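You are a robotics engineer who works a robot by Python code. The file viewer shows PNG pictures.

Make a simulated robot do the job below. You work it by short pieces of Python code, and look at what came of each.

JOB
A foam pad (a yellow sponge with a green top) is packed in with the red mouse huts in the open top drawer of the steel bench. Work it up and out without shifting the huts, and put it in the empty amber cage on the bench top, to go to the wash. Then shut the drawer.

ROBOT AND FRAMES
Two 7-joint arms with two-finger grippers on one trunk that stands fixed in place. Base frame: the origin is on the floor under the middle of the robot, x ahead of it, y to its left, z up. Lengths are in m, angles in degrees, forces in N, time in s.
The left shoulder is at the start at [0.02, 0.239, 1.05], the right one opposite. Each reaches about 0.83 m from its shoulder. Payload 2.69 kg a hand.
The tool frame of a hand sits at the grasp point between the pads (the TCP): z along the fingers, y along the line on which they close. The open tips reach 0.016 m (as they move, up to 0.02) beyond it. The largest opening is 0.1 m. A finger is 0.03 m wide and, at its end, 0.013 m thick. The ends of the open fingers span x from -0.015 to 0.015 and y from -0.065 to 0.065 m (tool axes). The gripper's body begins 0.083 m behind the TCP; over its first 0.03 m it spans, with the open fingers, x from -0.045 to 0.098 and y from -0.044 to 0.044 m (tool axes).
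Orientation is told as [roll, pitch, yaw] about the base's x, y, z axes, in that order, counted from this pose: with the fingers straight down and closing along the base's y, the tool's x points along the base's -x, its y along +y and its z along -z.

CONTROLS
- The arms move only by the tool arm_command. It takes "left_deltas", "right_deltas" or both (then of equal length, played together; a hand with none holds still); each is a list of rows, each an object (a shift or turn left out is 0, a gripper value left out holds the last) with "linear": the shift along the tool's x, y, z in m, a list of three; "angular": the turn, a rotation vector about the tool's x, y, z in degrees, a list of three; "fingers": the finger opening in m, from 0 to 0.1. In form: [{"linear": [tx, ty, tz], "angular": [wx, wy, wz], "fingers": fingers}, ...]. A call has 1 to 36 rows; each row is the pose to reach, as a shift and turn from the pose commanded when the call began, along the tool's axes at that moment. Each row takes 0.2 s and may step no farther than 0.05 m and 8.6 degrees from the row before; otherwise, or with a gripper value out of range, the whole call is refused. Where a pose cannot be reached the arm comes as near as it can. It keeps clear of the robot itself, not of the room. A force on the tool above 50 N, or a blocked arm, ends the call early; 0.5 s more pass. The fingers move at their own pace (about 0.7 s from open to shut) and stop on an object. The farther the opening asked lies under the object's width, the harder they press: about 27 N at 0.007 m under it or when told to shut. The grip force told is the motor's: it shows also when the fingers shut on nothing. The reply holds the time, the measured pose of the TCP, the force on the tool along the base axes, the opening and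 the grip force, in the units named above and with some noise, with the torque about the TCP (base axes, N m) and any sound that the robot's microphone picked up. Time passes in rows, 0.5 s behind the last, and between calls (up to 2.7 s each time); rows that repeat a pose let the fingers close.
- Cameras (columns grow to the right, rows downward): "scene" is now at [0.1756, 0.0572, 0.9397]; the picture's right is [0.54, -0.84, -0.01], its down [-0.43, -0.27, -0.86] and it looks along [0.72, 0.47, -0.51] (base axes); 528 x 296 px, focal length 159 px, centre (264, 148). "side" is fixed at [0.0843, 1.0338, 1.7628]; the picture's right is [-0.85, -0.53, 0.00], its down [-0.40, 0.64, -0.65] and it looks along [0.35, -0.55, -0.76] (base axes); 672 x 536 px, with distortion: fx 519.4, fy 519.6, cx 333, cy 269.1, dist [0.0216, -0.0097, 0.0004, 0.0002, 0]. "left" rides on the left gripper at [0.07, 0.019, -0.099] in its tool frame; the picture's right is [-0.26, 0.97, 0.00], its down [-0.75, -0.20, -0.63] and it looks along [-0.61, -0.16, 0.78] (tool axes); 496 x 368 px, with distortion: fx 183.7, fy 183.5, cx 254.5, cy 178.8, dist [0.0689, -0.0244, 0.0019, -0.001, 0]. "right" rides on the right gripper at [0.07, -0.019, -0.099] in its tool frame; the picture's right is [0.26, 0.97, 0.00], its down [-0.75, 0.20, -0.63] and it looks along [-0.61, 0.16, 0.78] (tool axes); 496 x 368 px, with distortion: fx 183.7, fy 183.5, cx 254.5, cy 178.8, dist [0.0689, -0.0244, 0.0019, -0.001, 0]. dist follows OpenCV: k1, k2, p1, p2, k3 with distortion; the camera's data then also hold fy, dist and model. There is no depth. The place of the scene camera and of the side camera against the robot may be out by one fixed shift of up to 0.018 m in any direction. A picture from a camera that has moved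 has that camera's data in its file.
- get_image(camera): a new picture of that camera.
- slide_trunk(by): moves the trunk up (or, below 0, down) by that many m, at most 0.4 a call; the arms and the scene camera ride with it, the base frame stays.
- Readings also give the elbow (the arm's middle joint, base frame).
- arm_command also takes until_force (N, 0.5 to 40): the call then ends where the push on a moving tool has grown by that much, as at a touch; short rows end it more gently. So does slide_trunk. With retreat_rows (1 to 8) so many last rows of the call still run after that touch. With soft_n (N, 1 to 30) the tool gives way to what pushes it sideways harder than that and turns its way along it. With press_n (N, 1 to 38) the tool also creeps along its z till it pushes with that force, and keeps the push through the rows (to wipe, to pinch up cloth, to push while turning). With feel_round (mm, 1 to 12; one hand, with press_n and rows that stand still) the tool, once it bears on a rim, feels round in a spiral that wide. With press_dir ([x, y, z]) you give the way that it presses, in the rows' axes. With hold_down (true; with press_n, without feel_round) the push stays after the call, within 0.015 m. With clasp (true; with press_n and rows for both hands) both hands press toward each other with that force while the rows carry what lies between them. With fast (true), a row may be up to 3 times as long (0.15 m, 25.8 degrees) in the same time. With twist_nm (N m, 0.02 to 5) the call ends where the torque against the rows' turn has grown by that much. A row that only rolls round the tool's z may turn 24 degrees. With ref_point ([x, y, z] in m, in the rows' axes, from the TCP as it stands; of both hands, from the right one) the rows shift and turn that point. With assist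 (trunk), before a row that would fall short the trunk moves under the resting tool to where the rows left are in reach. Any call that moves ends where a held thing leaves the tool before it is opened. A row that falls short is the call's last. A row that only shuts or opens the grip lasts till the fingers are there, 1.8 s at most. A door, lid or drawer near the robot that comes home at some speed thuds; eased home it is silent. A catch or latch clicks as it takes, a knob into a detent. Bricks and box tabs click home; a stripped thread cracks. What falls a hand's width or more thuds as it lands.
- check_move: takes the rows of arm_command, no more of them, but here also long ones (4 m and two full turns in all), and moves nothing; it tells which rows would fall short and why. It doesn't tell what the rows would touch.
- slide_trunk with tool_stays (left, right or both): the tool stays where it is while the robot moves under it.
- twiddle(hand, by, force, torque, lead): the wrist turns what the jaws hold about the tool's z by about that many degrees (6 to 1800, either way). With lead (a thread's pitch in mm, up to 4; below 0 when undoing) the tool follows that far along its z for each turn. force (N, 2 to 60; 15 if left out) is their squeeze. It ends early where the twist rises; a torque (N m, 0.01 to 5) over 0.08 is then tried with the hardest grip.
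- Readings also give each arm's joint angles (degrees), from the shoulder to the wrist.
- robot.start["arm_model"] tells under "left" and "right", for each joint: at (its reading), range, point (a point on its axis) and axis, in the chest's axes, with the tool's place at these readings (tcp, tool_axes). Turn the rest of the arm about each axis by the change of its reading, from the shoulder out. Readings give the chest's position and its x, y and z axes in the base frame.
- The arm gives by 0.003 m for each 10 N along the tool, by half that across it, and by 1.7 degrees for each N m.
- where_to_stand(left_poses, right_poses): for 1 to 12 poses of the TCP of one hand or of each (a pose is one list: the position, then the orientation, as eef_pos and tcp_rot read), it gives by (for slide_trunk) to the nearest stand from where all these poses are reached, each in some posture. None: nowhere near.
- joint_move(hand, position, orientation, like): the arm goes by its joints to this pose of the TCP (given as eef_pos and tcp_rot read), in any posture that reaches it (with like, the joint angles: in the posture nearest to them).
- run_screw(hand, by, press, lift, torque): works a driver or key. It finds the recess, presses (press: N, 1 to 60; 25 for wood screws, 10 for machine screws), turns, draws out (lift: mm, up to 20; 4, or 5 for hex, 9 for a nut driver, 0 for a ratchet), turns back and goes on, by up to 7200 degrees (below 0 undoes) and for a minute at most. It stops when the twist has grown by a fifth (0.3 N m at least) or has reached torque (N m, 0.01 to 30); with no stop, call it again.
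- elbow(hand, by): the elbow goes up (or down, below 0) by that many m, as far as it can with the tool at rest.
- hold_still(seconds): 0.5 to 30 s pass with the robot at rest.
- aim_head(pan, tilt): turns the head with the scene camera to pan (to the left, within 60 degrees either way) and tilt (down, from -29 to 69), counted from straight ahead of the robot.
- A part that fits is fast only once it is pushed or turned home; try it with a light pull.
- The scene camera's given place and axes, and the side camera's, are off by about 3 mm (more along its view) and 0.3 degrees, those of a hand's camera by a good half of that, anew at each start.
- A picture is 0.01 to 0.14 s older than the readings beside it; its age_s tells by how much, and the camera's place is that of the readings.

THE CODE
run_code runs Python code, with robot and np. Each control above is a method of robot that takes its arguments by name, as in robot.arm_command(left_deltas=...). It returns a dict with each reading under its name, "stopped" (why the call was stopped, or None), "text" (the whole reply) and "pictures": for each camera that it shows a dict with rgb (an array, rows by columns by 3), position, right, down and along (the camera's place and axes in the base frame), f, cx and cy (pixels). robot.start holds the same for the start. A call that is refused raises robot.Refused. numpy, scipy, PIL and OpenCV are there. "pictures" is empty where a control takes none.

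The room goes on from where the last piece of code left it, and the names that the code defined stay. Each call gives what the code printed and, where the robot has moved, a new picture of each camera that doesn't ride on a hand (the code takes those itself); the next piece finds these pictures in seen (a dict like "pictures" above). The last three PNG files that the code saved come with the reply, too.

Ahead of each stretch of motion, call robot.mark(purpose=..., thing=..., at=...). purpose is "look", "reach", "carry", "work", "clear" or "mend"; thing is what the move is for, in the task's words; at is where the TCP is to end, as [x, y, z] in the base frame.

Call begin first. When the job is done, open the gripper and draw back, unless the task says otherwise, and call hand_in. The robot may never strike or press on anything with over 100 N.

Request:
begin()

```text
The code runs in /workdir/runs/start0.
time: 0.0
left_eef_pos: [0.3342, 0.3646, 1.2702]
left_tcp_rot: [-0.1, 1.0, 0.0]
left_wrist_force: [-0.9, 0.3, 0.1]
left_wrist_torque: [-0.01, 0.04, -0.02]
left_width: 0.1001
left_grasp_force: 0.1
left_joint angles: [171.9, -9.6, -41.4, 72.5, 13.1, -107.3, -36.7]
left_elbow: [0.0888, 0.2052, 1.3645]
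right_eef_pos: [0.365, 0.0108, 1.2443]
right_tcp_rot: [-0.1, 0.1, 0.0]
right_wrist_force: [0.9, -0.3, 0.4]
right_wrist_torque: [0.04, 0.02, 0.02]
right_width: 0.1001
right_grasp_force: 0.1
right_joint angles: [144.8, 1.0, 84.1, 56.3, 139.8, 114.2, -116.4]
right_elbow: [0.2072, -0.215, 1.3132]
trunk travel left (down, up): [-0.277, 0.413]
chest position: [0.0168, -0.0002, 1.0501]
chest axes: [[0.9999, -0.0001, -0.0172], [0.0001, 1.0, 0.0], [0.0172, 0.0, 0.9999]]
head pan, tilt: [32.6, 29.9]
at 0 s; pictures: scene, side
```

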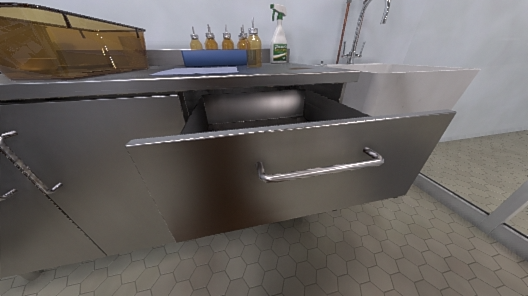

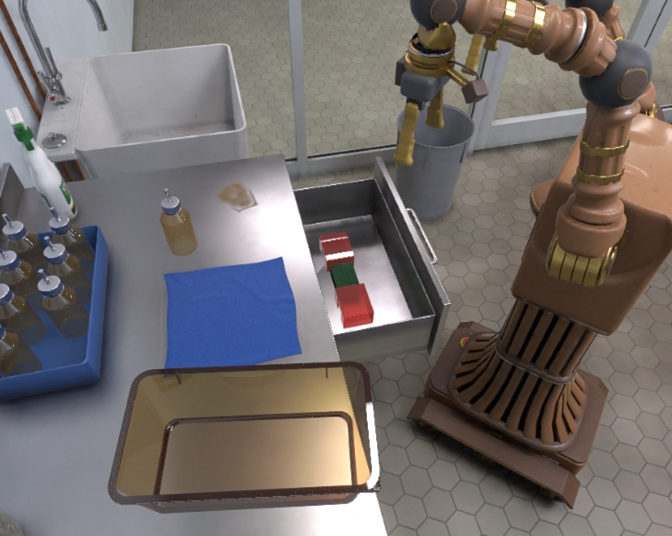

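```python
from PIL import Image
import cv2, json
print(robot.start.keys())
print(robot.start['arm_model'])
P={}
for c in ['scene','side','left','right']:
    r=robot.get_image(camera=c)
    p=r['pictures'][c]; P[c]=p
    print(c,{k:v for k,v in p.items() if k!='rgb'})
def save(p,name,s=2,box=None):
    im=Image.fromarray(p['rgb'])
    if box: im=im.crop(box)
    im=im.resize((int(im.width*s),int(im.height*s)),Image.BICUBIC); im.save(name)
save(P['side'],'side_c.png',5,(270,150,470,380))
save(P['left'],'left.png'); save(P['right'],'right.png')
```

```text
dict_keys(['stopped', 'text', 'time', 'left_eef_pos', 'left_tcp_rot', 'left_wrist_force', 'left_wrist_torque', 'left_width', 'left_grasp_force', 'left_joint angles', 'left_elbow', 'right_eef_pos', 'right_tcp_rot', 'right_wrist_force', 'right_wrist_torque', 'right_width', 'right_grasp_force', 'right_joint angles', 'right_elbow', 'trunk travel left (down, up)', 'chest position', 'chest axes', 'head pan, tilt', 'pictures', 'arm_model'])
{'left': {'at': [171.93, -9.56, -41.35, 72.5, 13.13, -107.35, -36.74], 'range': [[-66.0, 170.0], [-23.0, 147.0], [-147.0, 147.0], [2.0, 144.0], [-164.0, 164.0], [-115.0, 115.0], [-172.0, 172.0]], 'point': [[0.0019, 0.1697, 0.0005], [0.0019, 0.2388, 0.0005], [0.0137, 0.2227, 0.0951], [0.0636, 0.2045, 0.3164], [0.1327, 0.2484, 0.3734], [0.2865, 0.3641, 0.4361], [0.2874, 0.364, 0.3811]], 'axis': [[0.0, -1.0, 0.0], [-0.9924, 0.0, 0.1234], [-0.1217, 0.1661, -0.9786], [-0.6403, 0.7402, 0.2053], [-0.76, -0.5714, -0.3097], [0.5981, -0.8014, 0.011], [-0.0163, 0.0015, 0.9999]], 'slides': [False, False, False, False, False, False, False], 'tcp': [0.2898, 0.3637, 0.2311], 'tool_axes': [[-0.9999, 0.0, -0.0163], [0.0, 1.0, -0.0015], [0.0163, -0.0015, -0.9999]]}, 'right': {'at': [144.76, 1.01, 84.1, 56.29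, 139.77, 114.24, -116.37], 'range': [[-66.0, 170.0], [-23.0, 147.0], [-147.0, 147.0], [2.0, 144.0], [-164.0, 164.0], [-115.0, 115.0], [-172.0, 172.0]], 'point': [[0.0019, -0.1698, 0.0004], [0.0019, -0.2389, 0.0004], [0.0564, -0.2406, 0.0804], [0.1862, -0.2151, 0.2656], [0.2358, -0.154, 0.3269], [0.3149, 0.0114, 0.4124], [0.3168, 0.0113, 0.3574]], 'axis': [[0.0, -1.0, 0.0], [0.8265, 0.0, -0.5629], [0.5628, -0.0176, 0.8264], [-0.8211, 0.1028, 0.5614], [0.3912, 0.8175, 0.4226], [-0.8953, 0.4444, -0.0309], [0.0336, -0.0018, -0.9994]], 'slides': [False, False, False, False, False, False, False], 'tcp': [0.3218, 0.0111, 0.2075], 'tool_axes': [[-0.9994, 0.0002, -0.0336], [0.0003, 1.0, -0.0018], [0.0336, -0.0018, -0.9994]]}}
scene {'position': array([0.1756, 0.0572, 0.9397]), 'right': array([ 0.539 , -0.8422, -0.0092]), 'down': array([-0.4341, -0.2684, -0.86  ]), 'along': array([ 0.7218,  0.4676, -0.5103]), 'f': 158.7, 'cx': 264.0, 'cy': 148.0, 'age_s': 0.026}
side {'position': array([0.0843, 1.0338, 1.7628]), 'right': array([-0.8485, -0.5293,  0.    ]), 'down': array([-0.4004,  0.6418, -0.654 ]), 'along': array([ 0.3462, -0.5549, -0.7565]), 'f': 519.4, 'cx': 333.0, 'cy': 269.1, 'fy': 519.6, 'dist': array([ 0.0216, -0.0097,  0.0004,  0.0002,  0.    ]), 'model': 'radial', 'age_s': 0.049}
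left {'position': array([0.2671, 0.382 , 1.3708]), 'right': array([ 0.2577,  0.9662, -0.007 ]), 'down': array([ 0.7617, -0.1987,  0.6167]), 'along': array([ 0.5944, -0.1643, -0.7872]), 'f': 183.7, 'cx': 254.5, 'cy': 178.8, 'fy': 183.5, 'dist': array([ 0.0689, -0.0244,  0.0019, -0.001 ,  0.    ]), 'model': 'radial', 'age_s': 0.037}
right {'position': array([ 0.2939, -0.0069,  1.3439]), 'right': array([-0.2577,  0.9662, -0.002 ]), 'down': array([0.7514, 0.2017, 0.6282]), 'along': array([ 0.6075,  0.1604, -0.778 ]), 'f': 183.7, 'cx': 254.5, 'cy': 178.8, 'fy': 183.5, 'dist': array([ 0.0689, -0.0244,  0.0019, -0.001 ,  0.    ]), 'model': 'radial', 'age_s': 0.03}
at 0 s; pictures: side_c.png, left.png, right.png
```

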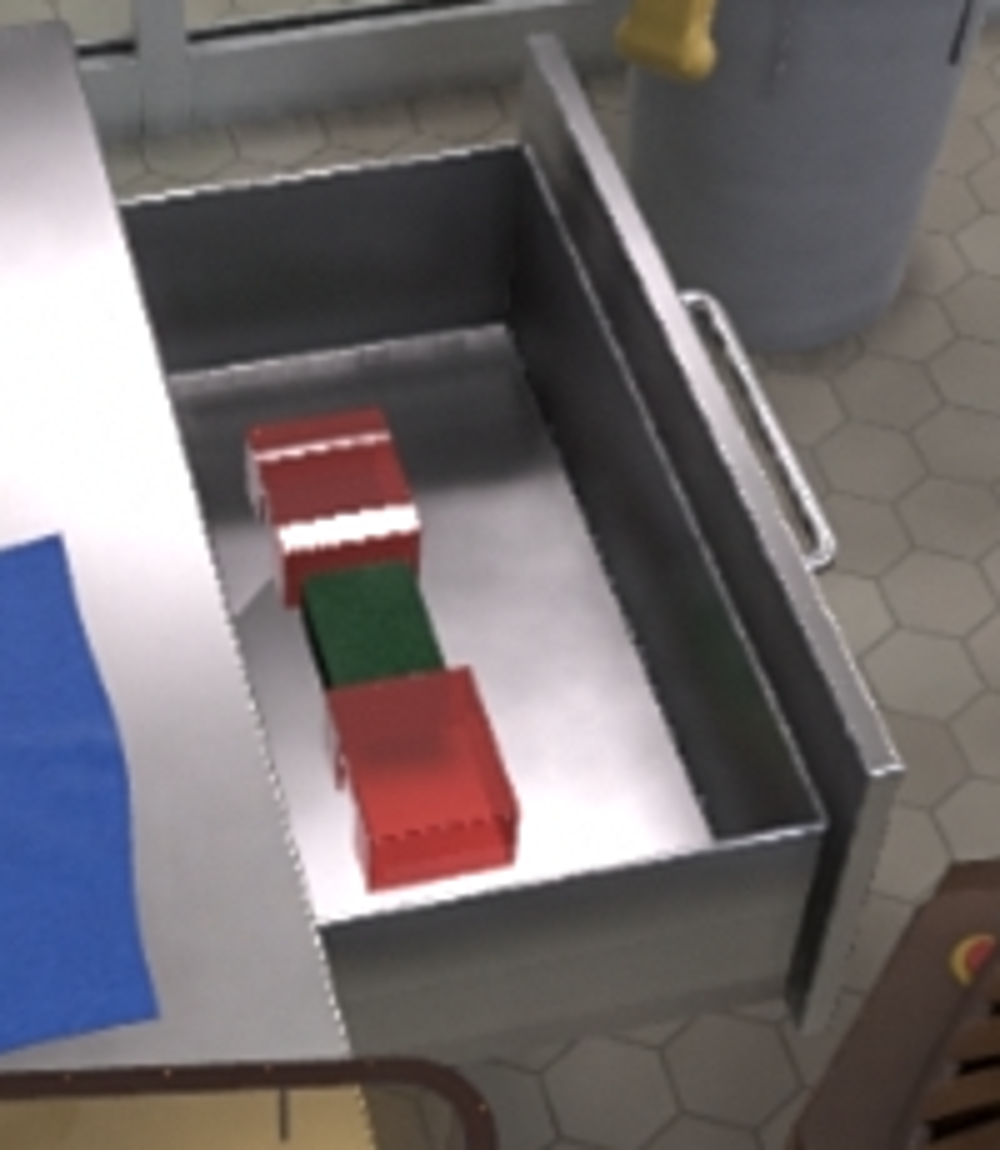

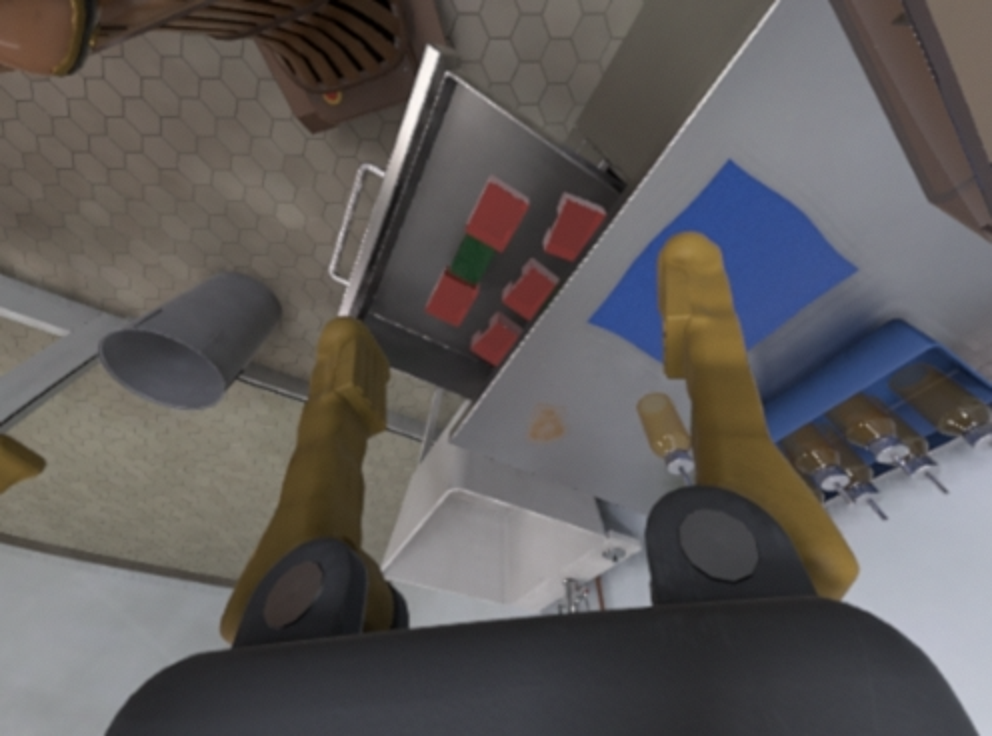

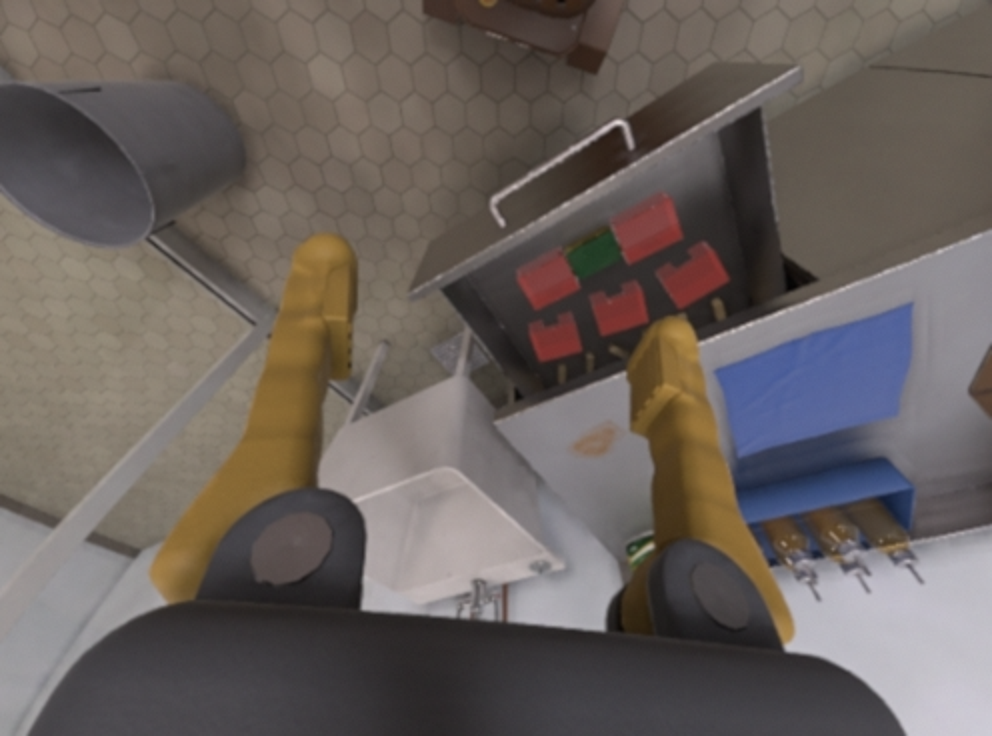

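```python
from scipy.spatial.transform import Rotation as Rot
def K(p): return np.array([[p['f'],0,p['cx']],[0,p.get('fy',p['f']),p['cy']],[0,0,1.]])
def D(p): return np.array(p.get('dist',np.zeros(5)),float)
def Rc(p): return np.array([p['right'],p['down'],p['along']])
def ray(p,uv):
    n=cv2.undistortPoints(np.array([[uv]],float),K(p),D(p))[0,0]
    d=Rc(p).T@np.array([n[0],n[1],1]); return np.array(p['position']),d/np.linalg.norm(d)
def proj(p,X):
    X=np.atleast_2d(np.array(X,float)); c=(X-p['position'])@Rc(p).T
    uv,_=cv2.projectPoints(c,np.zeros(3),np.zeros(3),K(p),D(p)); return uv[:,0]
def onz(p,uv,z):
    o,d=ray(p,uv); return o+d*(z-o[2])/d[2]
def tri(*obs):
    A=np.zeros((3,3));b=np.zeros(3)
    for p,uv in obs:
        o,d=ray(p,uv);M=np.eye(3)-np.outer(d,d);A+=M;b+=M@o
    X=np.linalg.solve(A,b)
    return X,[np.round(proj(p,X)[0]-uv,1) for p,uv in obs]
from PIL import ImageDraw
def crop(p,name,box,s,grid=10,pts=None,gamma=1):
    a=p['rgb']
    if gamma!=1: a=(255*(a/255.)**gamma).astype(np.uint8)
    im=Image.fromarray(a).crop(box); im=im.resize((im.width*s,im.height*s),Image.BICUBIC)
    d=ImageDraw.Draw(im)
    # pixel centre u  -> (u-box0+0.5)*s
    if grid:
        for u in range((box[0]//grid+1)*grid,box[2],grid):
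            x=(u-box[0]+.5)*s; d.line([x,0,x,8],fill='yellow'); d.text((x+2,8),str(u),fill='yellow')
            for v in range((box[1]//grid+1)*grid,box[3],grid):
                y=(v-box[1]+.5)*s; d.point([x,y],fill='cyan'); d.point([x+1,y],fill='cyan');d.point([x,y+1],fill='cyan');d.point([x+1,y+1],fill='cyan')
        for v in range((box[1]//grid+1)*grid,box[3],grid):
            y=(v-box[1]+.5)*s; d.line([0,y,8,y],fill='yellow'); d.text((10,y-5),str(v),fill='yellow')
    if pts is not None:
        for poly in pts:
            uv=proj(p,poly); xy=[((u-box[0]+.5)*s,(v-box[1]+.5)*s) for u,v in uv]
            if len(xy)==1: x,y=xy[0]; d.ellipse([x-3,y-3,x+3,y+3],outline='magenta')
            else: d.line(xy,fill='magenta')
    im.save(name)
P0=dict(P)
crop(P['left'],'a.png',(150,10,330,230),5)
crop(P['right'],'b.png',(195,20,425,230),5)
crop(P['scene'],'c.png',(0,0,528,296),3,grid=20)
```

```text
at 0 s; pictures: a.png, b.png, c.png
```

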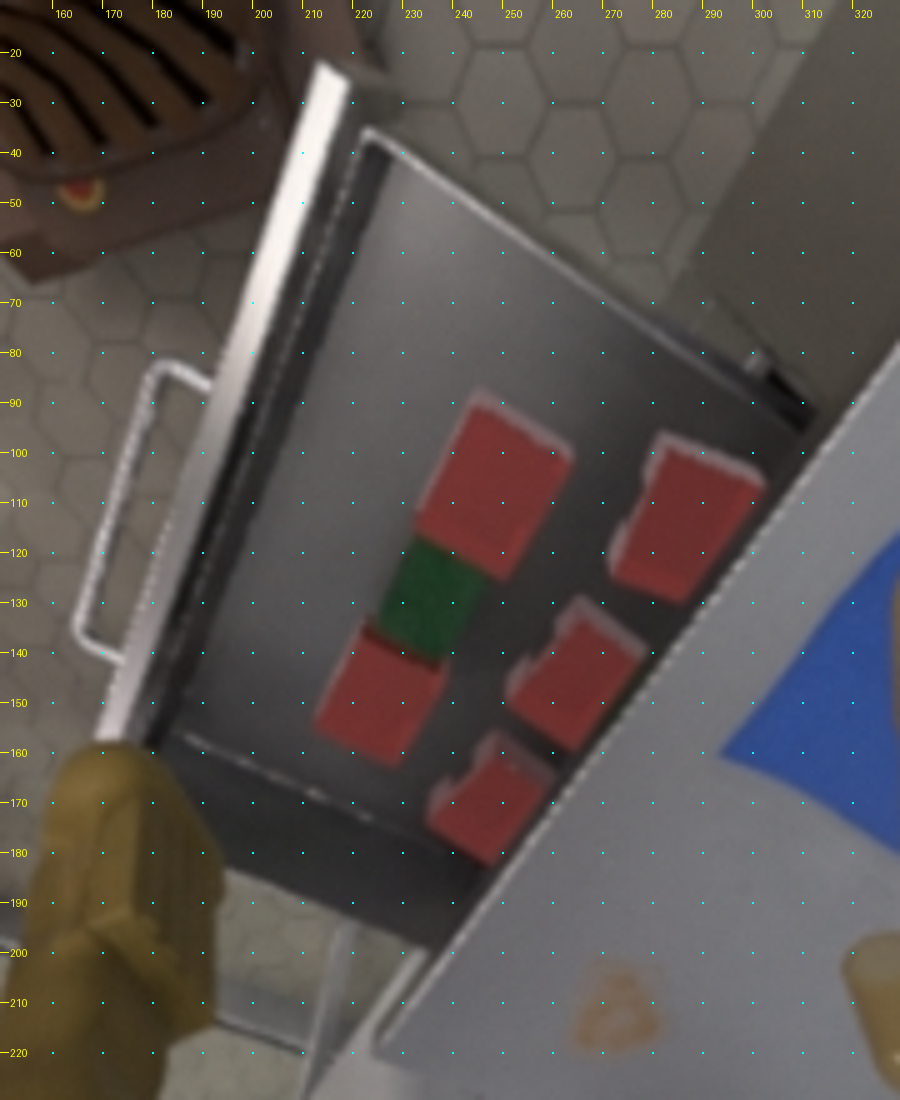

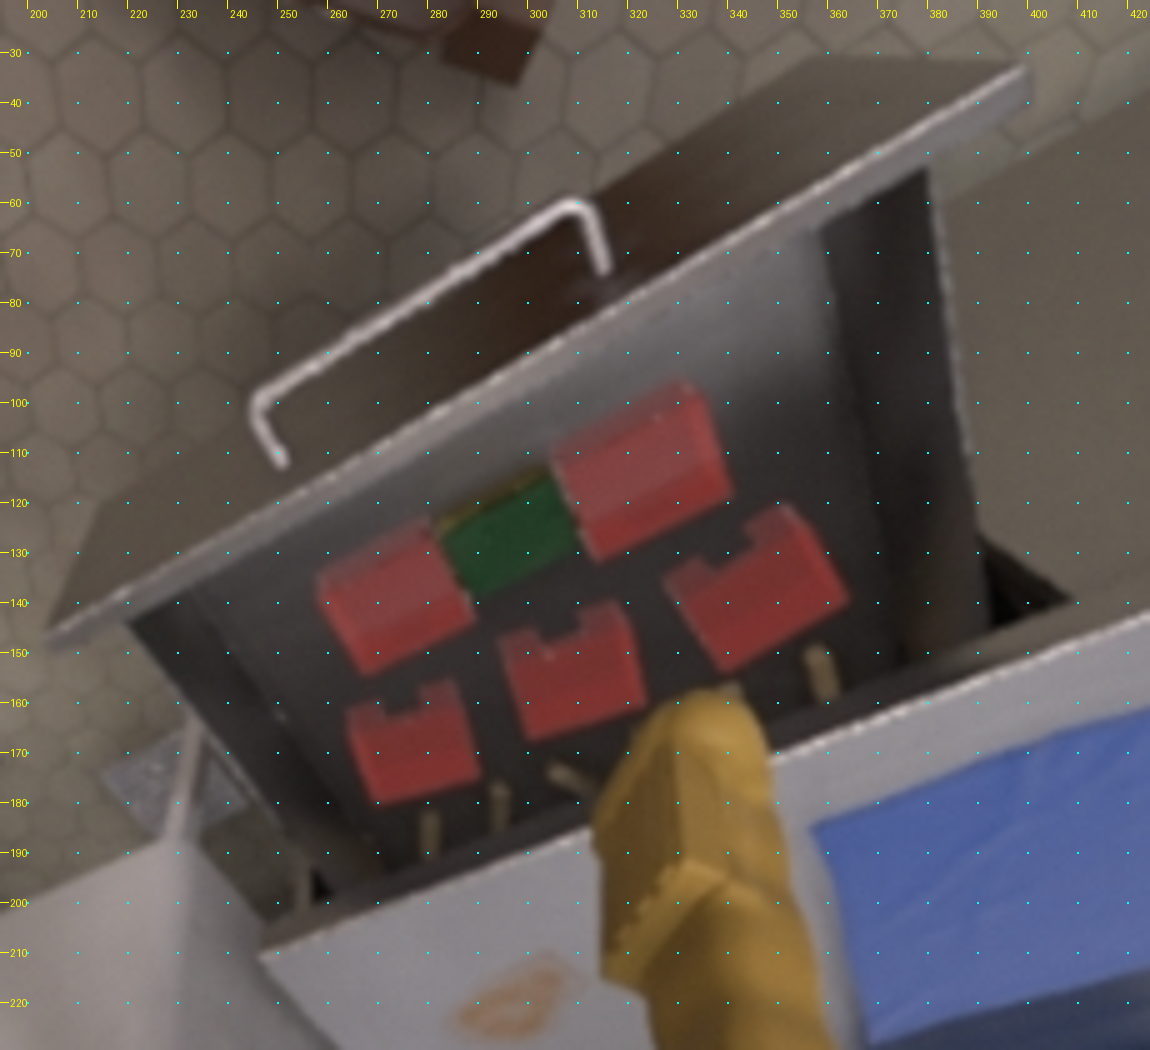

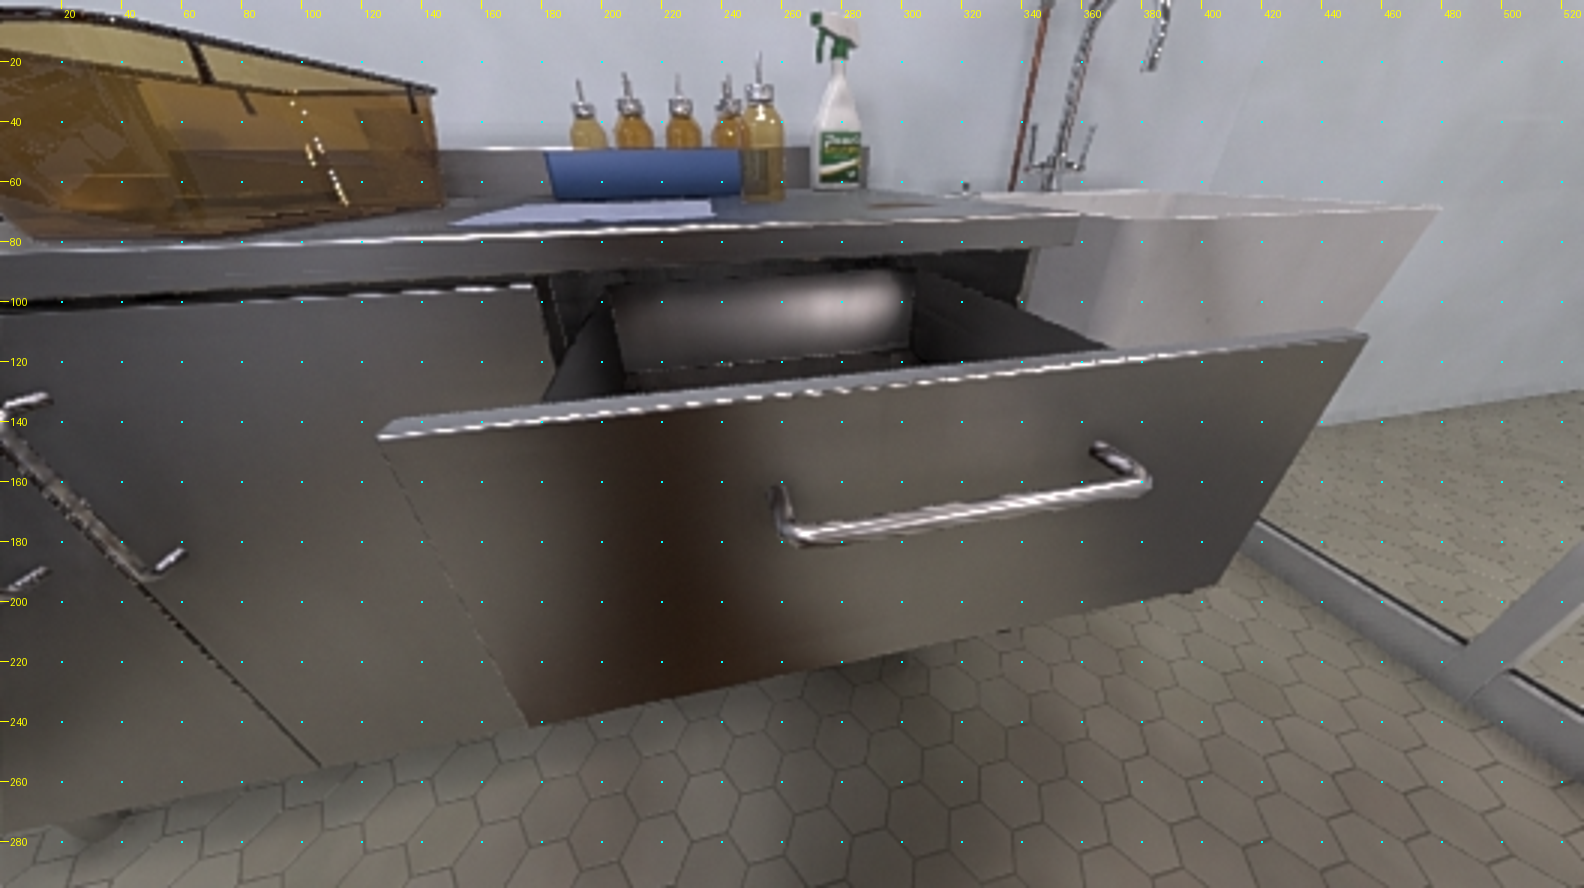

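```python
crop(P['side'],'a.png',(270,145,470,380),5)
crop(P['side'],'b.png',(90,330,400,536),4,grid=20)
crop(P['left'],'c.png',(330,0,496,200),5)
```

```text
at 0 s; pictures: a.png, b.png, c.png
```

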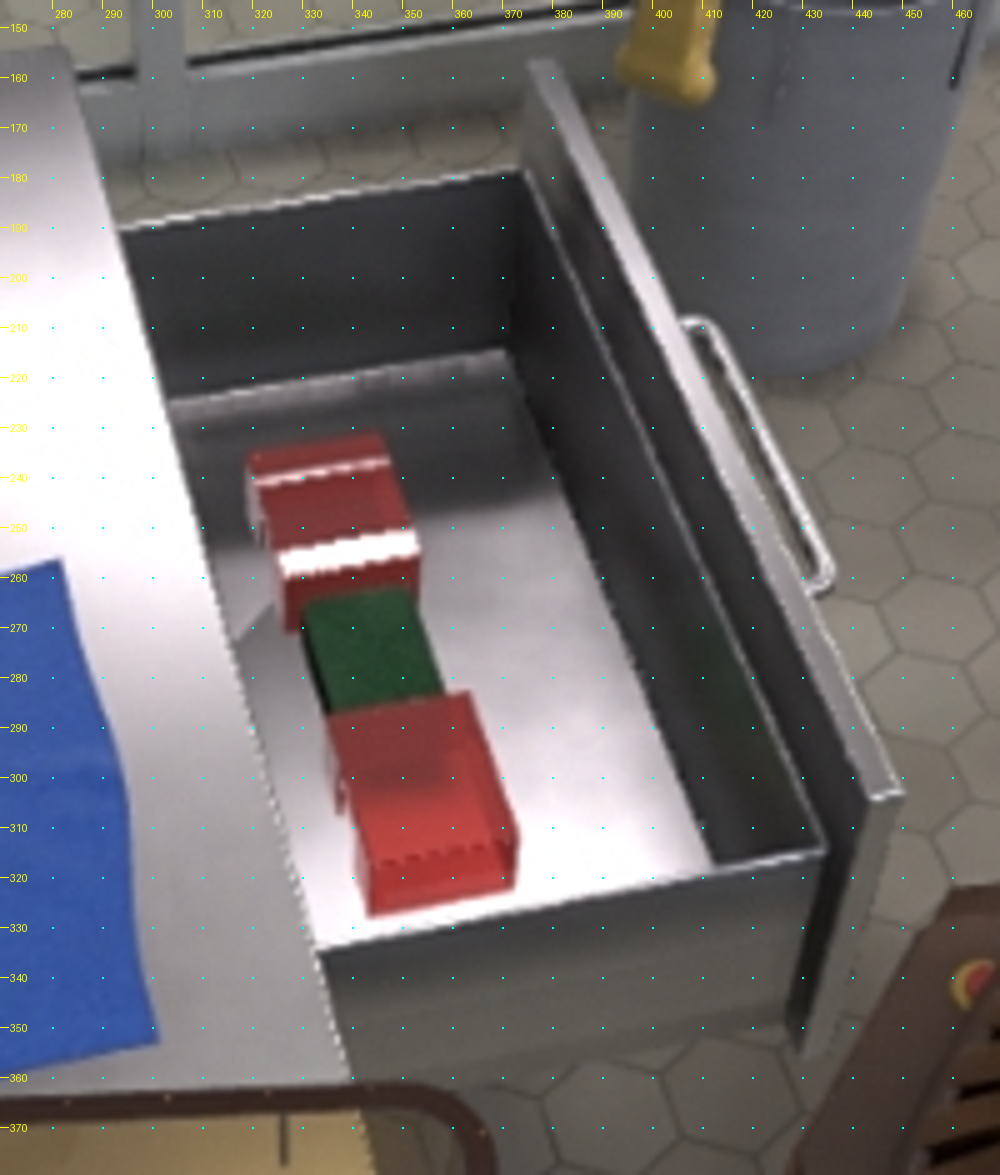

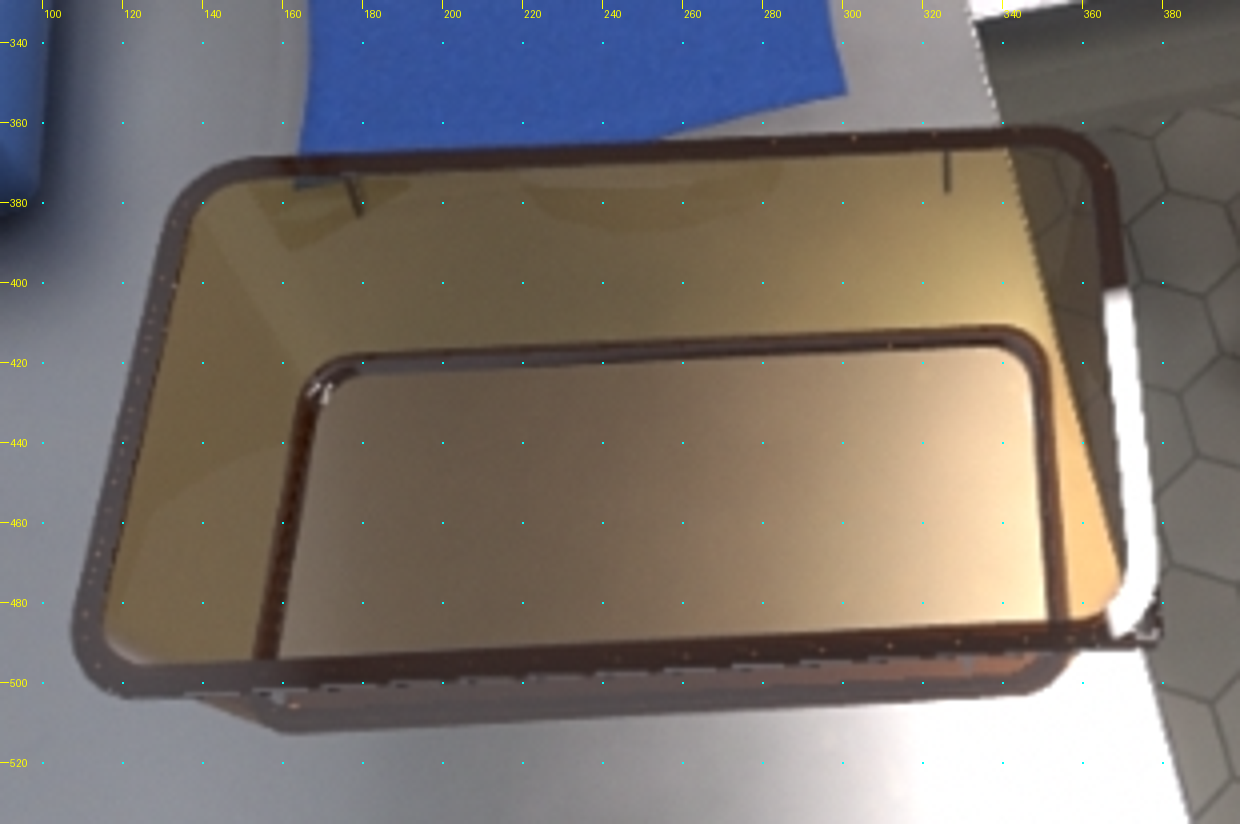

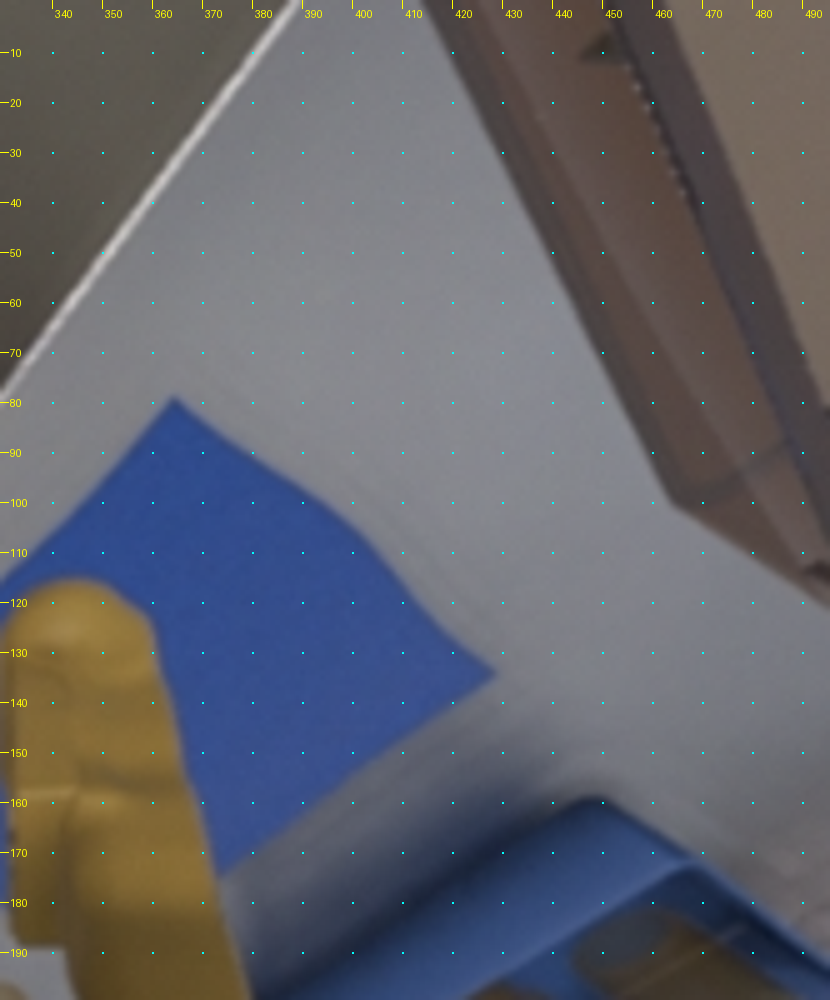

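```python
np.set_printoptions(precision=4,suppress=True,linewidth=150)
L,R_,S,C=P['left'],P['right'],P['side'],P['scene']
def T(n,*o):
    X,e=tri(*o);print(n,X,e);return X
a=T('front top outer left LR',(L,(213.5,21.5)),(R_,(399.5,32.5)))
print(proj(S,a),'vs',(450.5,303),proj(C,a),'vs',(125.5,145.3))
T('front top outer left all',(L,(213.5,21.5)),(R_,(399.5,32.5)),(S,(450.5,303)),(C,(125.5,145.3)))
T('front top outer right',(R_,(203.5,146.5)),(S,(379.5,156)),(C,(455.5,111.5)))
T('front bottom left',(R_,(357,31)),(C,(175.5,242)))
T('box corner left',(L,(222.5,35.5)),(S,(434,314.5)))
T('handle L',(L,(181,83)),(R_,(310,60)),(S,(435.5,261)),(C,(265,178.5)))
T('handle R',(L,(165,137)),(R_,(245.5,100.5)),(S,(410,208.5)),(C,(382,161)))
a=T('cloth c1',(L,(293.5,160.3)),(R_,(356.5,185)));print(proj(S,a),(282,256))
a=T('cloth c2',(L,(364.3,78.7)),(R_,(456.5,151)));print(proj(S,a),(301.3,353))
a=T('bench corner',(L,(224,220)),(R_,(246.5,211)));print(proj(S,a),(282.5,154),proj(C,a),(359,70.5))
a=T('hutL top back-left',(L,(264,102)),(R_,(341.3,118)));print(proj(S,a))
a=T('hutL top back-right',(L,(250.5,126)),(R_,(314.3,132)));print(proj(S,a),(335,287))
a=T('hutR top back-right',(L,(228.5,163)),(R_,(267.5,154.7)));print(proj(S,a))
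a=T('hutR top back-left',(L,(238.7,146)),(R_,(289.7,143.5)));print(proj(S,a))
a=T('pad back right',(L,(237,142)),(R_,(291,138.7)));print(proj(S,a),(330,265))
T('floor corner',(L,(183,155)),(S,(370.5,214.7)))
```

```text
front top outer left LR [0.2275 0.2952 0.8278] [array([-0.2, -0.4]), array([-0.2,  0.4])]
[[453.1177 304.8672]] vs (450.5, 303) [[131.798  155.5956]] vs (125.5, 145.3)
front top outer left all [0.2293 0.2967 0.8374] [array([0. , 0.3]), array([2.4, 1.9]), array([ 2.3, -0.6]), array([4.2, 3. ])]
front top outer right [ 0.6154 -0.0864  0.8384] [array([0. , 2.8]), array([2.7, 0.1]), array([-2.9,  2.2])]
front bottom left [0.2269 0.2876 0.6362] [array([ 1.1, -0.8]), array([ 1.9, -0.3])]
box corner left [0.2584 0.2993 0.772 ] [array([1.2, 2. ]), array([2. , 0.3])]
handle L [0.324  0.1491 0.7815] [array([1.1, 0.1]), array([0.8, 2. ]), array([ 2.1, -0.6]), array([1.8, 1.8])]
handle R [0.4623 0.0101 0.7818] [array([0.5, 0.9]), array([0.1, 2.1]), array([2.8, 0.4]), array([-1. ,  1.3])]
cloth c1 [0.5944 0.4166 0.8821] [array([-0.1, -0.4]), array([-0.1,  0.4])]
[[286.4932 258.3915]] (282, 256)
cloth c2 [0.4141 0.6009 0.8829] [array([-0.1, -0.6]), array([-0.3,  0.4])]
[[307.1605 353.5079]] (301.3, 353)
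bench corner [0.819  0.1008 0.8756] [array([0. , 0.1]), array([ 0. , -0.1])]
[[286.3343 156.4244]] (282.5, 154) [[359.2617  75.6804]] (359, 70.5)
hutL top back-left [0.4591 0.3606 0.6792] [array([-0.1, -0.4]), array([-0.1,  0.4])]
[[348.0455 318.8112]]
hutL top back-right [0.5307 0.2904 0.6824] [array([-0.1, -0.3]), array([-0.1,  0.3])]
[[338.5103 288.1399]] (335, 287)
hutR top back-right [0.6718 0.1489 0.6811] [array([-0., -0.]), array([-0.,  0.])]
[[322.6663 236.2077]]
hutR top back-left [0.6011 0.2192 0.681 ] [array([-0.1, -0.4]), array([-0.1,  0.4])]
[[330.3804 261.127 ]]
pad back right [0.5824 0.2174 0.678 ] [array([-0.2, -0.6]), array([-0.2,  0.6])]
[[336.3977 264.1068]] (330, 265)
floor corner [ 0.623  -0.0672  0.613 ] [array([0.5, 1.4]), array([1.7, 1.3])]
at 0 s; pictures: none, as the robot has not moved
```

```python
from scipy.optimize import least_squares
obs={
'ftl':dict(left=(213.5,21.5),right=(399.5,32.5),side=(450.5,303),scene=(125.5,145.3)),
'ftr':dict(right=(203.5,146.5),side=(379.5,156),scene=(455.5,111.5)),
'fbl':dict(right=(357,31),scene=(175.5,242)),
'hL':dict(left=(181,83),right=(310,60),side=(435.5,261),scene=(265,178.5)),
'hR':dict(left=(165,137),right=(245.5,100.5),side=(410,208.5),scene=(382,161)),
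'c1':dict(left=(293.5,160.3),right=(356.5,185),side=(282,256),scene=(238.5,71)),
'c2':dict(left=(364.3,78.7),right=(456.5,151),side=(301.3,353),scene=(149.5,74.3)),
'bc':dict(left=(224,220),right=(246.5,211),side=(282.5,154),scene=(359,70.5)),
'h1':dict(left=(250.5,126),right=(314.3,132),side=(335,287)),
'h2':dict(left=(264,102),right=(341.3,118),side=(343.5,317.5)),
'h3':dict(left=(228.5,163),right=(267.5,154.7),side=(319,235)),
'box':dict(left=(222.5,35.5),side=(434,314.5)),
'fl':dict(left=(183,155),side=(370.5,214.7)),
}
cams=['left','right','side','scene']
def adj(p,t,w):
    q=dict(p);Rm=Rot.from_rotvec(w).as_matrix()
    q['position']=p['position']+t
    for k in('right','down','along'):q[k]=Rm@p[k]
    return q
X0=[tri(*[(P0[c],uv) for c,uv in o.items()])[0] for o in obs.values()]
def res(x):
    r=[];Q={c:adj(P0[c],x[6*i:6*i+3],x[6*i+3:6*i+6]) for i,c in enumerate(cams)}
    for j,o in enumerate(obs.values()):
        for c,uv in o.items(): r+=list((proj(Q[c],x[24+3*j:27+3*j])[0]-uv)/0.6)
    for i,c in enumerate(cams):
        r+=list(x[6*i:6*i+3]/(0.0018 if i<2 else 0.011))+list(x[6*i+3:6*i+6]/np.radians(0.2 if i<2 else 0.3))
    return np.array(r)
s=least_squares(res,np.r_[np.zeros(24),np.ravel(X0)])
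print(s.cost,s.x[:24].reshape(4,6))
Q={c:adj(P0[c],s.x[6*i:6*i+3],s.x[6*i+3:6*i+6]) for i,c in enumerate(cams)}
CAL={c:(s.x[6*i:6*i+3].copy(),s.x[6*i+3:6*i+6].copy()) for i,c in enumerate(cams)}
X={k:s.x[24+3*j:27+3*j] for j,k in enumerate(obs)}
d=X['ftl']-X['ftr'];th=np.arctan2(d[1],d[0])-np.pi/2;print(np.degrees(th))
U=np.array([np.cos(th),np.sin(th),0]);V=np.array([-np.sin(th),np.cos(th),0]);Z=np.array([0,0,1.])
B=np.array([U,V,Z])
def b(X):return B@X
def w(u,v,z):return B.T@np.array([u,v,z])
for k in X:print(k,X[k],b(X[k]))
L,R_,S,C=[Q[c] for c in cams]
# cage
zt=X['c1'][2]-0.002
for n,uv in dict(b1=(165,419),b2=(351,409),b3=(358,502),b4=(150,513)).items():print(n,onz(S,uv,zt),b(onz(S,uv,zt)))
T('rib near',(S,(326,367)),(C,(79.5,29)));T('rib far',(S,(176,373.5)),(C,(136.5,31)))
for z in (0.64,0.65,0.66,0.67):
    print(z,'side',b(onz(S,(330,265),z)),b(onz(S,(352,262),z)),'right',b(onz(R_,(291,138.7),z)),b(onz(R_,(283,127),z)),'left',b(onz(L,(246.5,125),z)),b(onz(L,(232.5,117),z)))
```

```text
11.775895445833443 [[-0.0006  0.0002 -0.0001  0.0009 -0.0001 -0.0008]
 [ 0.0006  0.0001  0.0007 -0.0003  0.0001 -0.0011]
 [-0.0016 -0.0048 -0.0094 -0.0015  0.0027 -0.0035]
 [ 0.0008 -0.0053 -0.0131  0.0031 -0.0015  0.0053]]
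45.01174897338641
ftl [0.2273 0.2954 0.8291] [0.3696 0.0481 0.8291]
ftr [ 0.6123 -0.0894  0.831 ] [ 0.3696 -0.4962  0.831 ]
fbl [0.2273 0.2978 0.6081] [0.3713 0.0497 0.6081]
hL [0.3217 0.1463 0.7739] [ 0.3308 -0.1241  0.7739]
hR [0.4602 0.0069 0.7741] [ 0.3302 -0.3206  0.7741]
c1 [0.5942 0.4164 0.8832] [ 0.7146 -0.1259  0.8832]
c2 [0.4159 0.6026 0.8811] [0.7202 0.1319 0.8811]
bc [0.8165 0.1021 0.8782] [ 0.6495 -0.5053  0.8782]
h1 [0.5304 0.2904 0.682 ] [ 0.5804 -0.1698  0.682 ]
h2 [0.4601 0.3612 0.6788] [ 0.5808 -0.0701  0.6788]
h3 [0.6719 0.1487 0.6799] [ 0.5802 -0.3701  0.6799]
box [0.254  0.2986 0.7696] [0.3907 0.0315 0.7696]
fl [ 0.6125 -0.0605  0.6217] [ 0.3903 -0.476   0.6217]
b1 [0.5452 0.8417 0.8812] [0.9807 0.2095 0.8812]
b2 [0.2748 0.6521 0.8812] [0.6555 0.2667 0.8812]
b3 [0.185  0.7828 0.8812] [0.6845 0.4226 0.8812]
b4 [0.4549 0.9687 0.8812] [1.0067 0.3631 0.8812]
rib near [0.3266 0.6526 0.9817] [array([0.1, 0.1]), array([ 0.2, -0. ])]
rib far [0.5158 0.8036 1.0048] [array([0.9, 2. ]), array([ 0.8, -0.6])]
0.64 side [ 0.5671 -0.2838  0.64  ] [ 0.503  -0.2807  0.64  ] right [ 0.5845 -0.2601  0.64  ] [ 0.5211 -0.2677  0.64  ] left [ 0.5726 -0.1899  0.64  ] [ 0.5091 -0.1893  0.64  ]
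0.65 side [ 0.569  -0.2753  0.65  ] [ 0.5056 -0.2722  0.65  ] right [ 0.5791 -0.2595  0.65  ] [ 0.5166 -0.267   0.65  ] left [ 0.5711 -0.1862  0.65  ] [ 0.5084 -0.1856  0.65  ]
0.66 side [ 0.571  -0.2667  0.66  ] [ 0.5081 -0.2636  0.66  ] right [ 0.5737 -0.2588  0.66  ] [ 0.5121 -0.2662  0.66  ] left [ 0.5695 -0.1825  0.66  ] [ 0.5077 -0.1819  0.66  ]
0.67 side [ 0.573  -0.2582  0.67  ] [ 0.5107 -0.2551  0.67  ] right [ 0.5683 -0.2581  0.67  ] [ 0.5076 -0.2654  0.67  ] left [ 0.568  -0.1788  0.67  ] [ 0.507  -0.1782  0.67  ]
at 0 s; pictures: none, as the robot has not moved
```

```python
for uv in [(294.5,147),(318.5,139.5),(327,135),(352.5,120),(263.5,161),(285.5,155.5)]: print('R floor',b(onz(R_,uv,0.622)))
for uv in [(299.5,167.7),(324,160.5)]: print('R top',b(onz(R_,uv,0.68)))
for uv in [(266,128.5),(252,143.5)]: print('L floor',b(onz(L,uv,0.622)))
for uv in [(250.5,149),(264.5,160),(279,141)]: print('L top',b(onz(L,uv,0.68)))
print('cage',onz(L,(464,100),0.881),onz(L,(414,0),0.881))
for z in (0.99,1.0,1.01,1.02):
    c=[onz(S,uv,z) for uv in [(134,369),(367,360),(381,491),(104,504)]]
    print(z,np.array(c)[:,:2].ravel(),np.mean(c,0))
print(T('rimcorner',(S,(134,369)),(C,(145,29.5))))
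print(robot.where_to_stand(left_poses=[list(w(0.54,-0.22,0.645))+[0,0,-45],list(w(0.54,-0.22,0.95))+[0,0,-45],[0.35,0.80,1.08,0,0,35],[0.35,0.80,0.91,0,0,35]]))
print(robot.where_to_stand(left_poses=[list(w(0.54,-0.22,0.645))+[0,0,-45]]))
print(robot.where_to_stand(left_poses=[[0.35,0.80,1.08,0,0,35],[0.35,0.80,0.91,0,0,35]]))
```

```text
R floor [ 0.6391 -0.2637  0.622 ]
R floor [ 0.6569 -0.1621  0.622 ]
R floor [ 0.6546 -0.1254  0.622 ]
R floor [ 0.642  -0.0221  0.622 ]
R floor [ 0.6354 -0.4171  0.622 ]
R floor [ 0.6594 -0.3158  0.622 ]
R top [ 0.7115 -0.2801  0.68  ]
R top [ 0.728  -0.1767  0.68  ]
L floor [ 0.6543 -0.1684  0.622 ]
L floor [ 0.6374 -0.2593  0.622 ]
L top [ 0.6307 -0.2584  0.68  ]
L top [ 0.7109 -0.2751  0.68  ]
L top [ 0.7137 -0.1675  0.68  ]
cage [0.5289 0.837  0.881 ] [0.3009 0.6785 0.881 ]
0.99 [0.593  0.8273 0.2727 0.6087 0.152  0.7836 0.4712 1.001 ] [0.3722 0.8051 0.99  ]
1.0 [0.5863 0.83   0.2702 0.6142 0.1511 0.7868 0.4661 1.0013] [0.3684 0.8081 1.    ]
1.01 [0.5796 0.8326 0.2677 0.6197 0.1502 0.79   0.461  1.0017] [0.3646 0.811  1.01  ]
1.02 [0.573  0.8352 0.2652 0.6252 0.1493 0.7932 0.4559 1.0021] [0.3608 0.8139 1.02  ]
rimcorner [0.5664 0.8388 1.018 ] [array([1.7, 4.2]), array([ 1.4, -1.3])]
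[0.5664 0.8388 1.018 ]
{'stopped': None, 'text': 'by: None', 'by': None, 'pictures': {}}
{'stopped': None, 'text': 'by: -0.2', 'by': -0.2, 'pictures': {}}
{'stopped': None, 'text': 'by: None', 'by': None, 'pictures': {}}
at 0 s; pictures: scene, side
```

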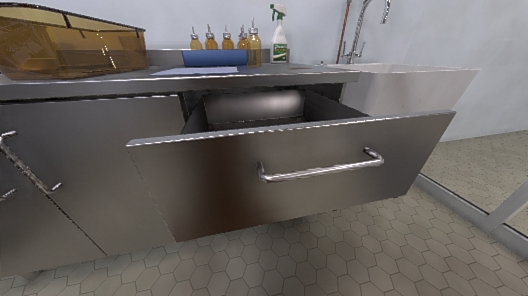

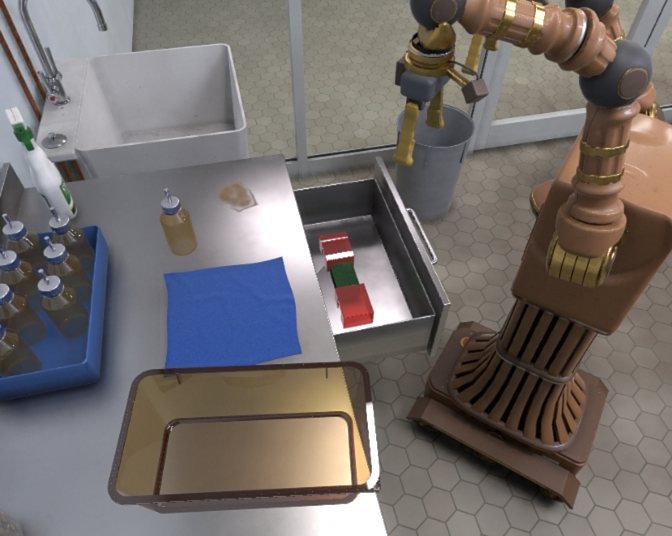

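```python
AM=robot.start['arm_model']
R0=np.diag([-1.,1,-1])
def Rrpy(r):return Rot.from_euler('xyz',r,degrees=True).as_matrix()@R0
def rpy(Rm):return Rot.from_matrix(Rm@R0.T).as_euler('xyz',degrees=True)
def fkc(h,q):
    m=AM[h];Rm=np.eye(3);t=np.zeros(3);pts=[]
    for i in range(7):
        p=np.array(m['point'][i]);a=np.array(m['axis'][i]);a=a/np.linalg.norm(a)
        pts.append(Rm@p+t)
        Ri=Rot.from_rotvec(a*np.radians(q[i]-m['at'][i])).as_matrix()
        t=t+Rm@(p-Ri@p);Rm=Rm@Ri
    return Rm@np.array(m['tcp'])+t,Rm@np.array(m['tool_axes']).T,np.array(pts)
Rch=Rot.from_euler('y',0.0344).as_matrix()
tch=np.array(robot.start['left_eef_pos'])-Rch@np.array(AM['left']['tcp']);print(tch,np.array(robot.start['right_eef_pos'])-Rch@np.array(AM['right']['tcp']))
def fk(h,q,dz=0):
    p,Rm,pts=fkc(h,q);t=tch+[0,0,dz];return Rch@p+t,Rch@Rm,pts@Rch.T+t
print(fk('left',AM['left']['at'])[2])
def ik(h,p,Rm,q0,dz=0):
    lo,hi=np.array(AM[h]['range']).T
    def f(q):
        a,Rr,_=fk(h,q,dz);return np.r_[(a-p)*1000,np.degrees(Rot.from_matrix(Rr@Rm.T).as_rotvec())*3,(q-q0)*0.002]
    s=least_squares(f,np.clip(q0,lo+1.1,hi-1.1),bounds=(lo+1,hi-1));return s.x,np.linalg.norm(s.fun[:6])
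rng=np.random.default_rng(0)
def sols(h,p,r,dz=0,n=12):
    lo,hi=np.array(AM[h]['range']).T
    for k in range(n):
        q,e=ik(h,np.array(p),Rrpy(r),np.array(AM[h]['at']) if k==0 else rng.uniform(lo,hi),dz)
        if e<1 or k==0: print(np.round(q),round(e,1),fk(h,q,dz)[2][3])
sols('left',w(0.54,-0.22,0.645),[0,0,-45])
def rows_to(p0,Rm0,poses):
    out=[]
    for ps in poses:
        d={'linear':[float(x) for x in Rm0.T@(np.array(ps[0])-p0)],'angular':[float(x) for x in np.degrees(Rot.from_matrix(Rm0.T@ps[1]).as_rotvec())]}
        if len(ps)>2 and ps[2] is not None:d['fingers']=float(ps[2])
        out.append(d)
    return out
pL=np.array(robot.start['left_eef_pos']);RL=Rrpy(robot.start['left_tcp_rot'])
print(robot.check_move(left_deltas=rows_to(pL,RL,[(w(0.54,-0.22,z),Rrpy([0,0,-45])) for z in (1.0,0.9,0.8,0.7,0.645)]))['text'])
```

```text
[0.0366 0.0009 1.0492] [ 0.0363 -0.0003  1.048 ]
[[0.0385 0.1706 1.0496]
 [0.0385 0.2397 1.0496]
 [0.0536 0.2236 1.1438]
 [0.1111 0.2054 1.3632]
 [0.1821 0.2493 1.4178]
 [0.338  0.365  1.4752]
 [0.337  0.3649 1.4202]]
[103.  -8. -10.  72.  22. -32. -58.] 0.0 [0.3572 0.1972 1.087 ]
[ 47.  25. 133.  72.  47.  93. 165.] 0.0 [0.2681 0.3565 0.8535]
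[ 90.  27.  52.  72. -77. -53.  -4.] 0.0 [0.3364 0.3638 1.0237]
[103.   2.   5.  72. -11. -31. -37.] 0.0 [0.3597 0.2473 1.0897]
[ 99.  16.  27.  72. -50. -39. -13.] 0.0 [0.3531 0.3135 1.0689]
[103.  -9. -11.  72.  23. -32. -59.] 0.0 [0.357  0.1951 1.0866]
every row is in reach
at 0 s; pictures: scene, side
```

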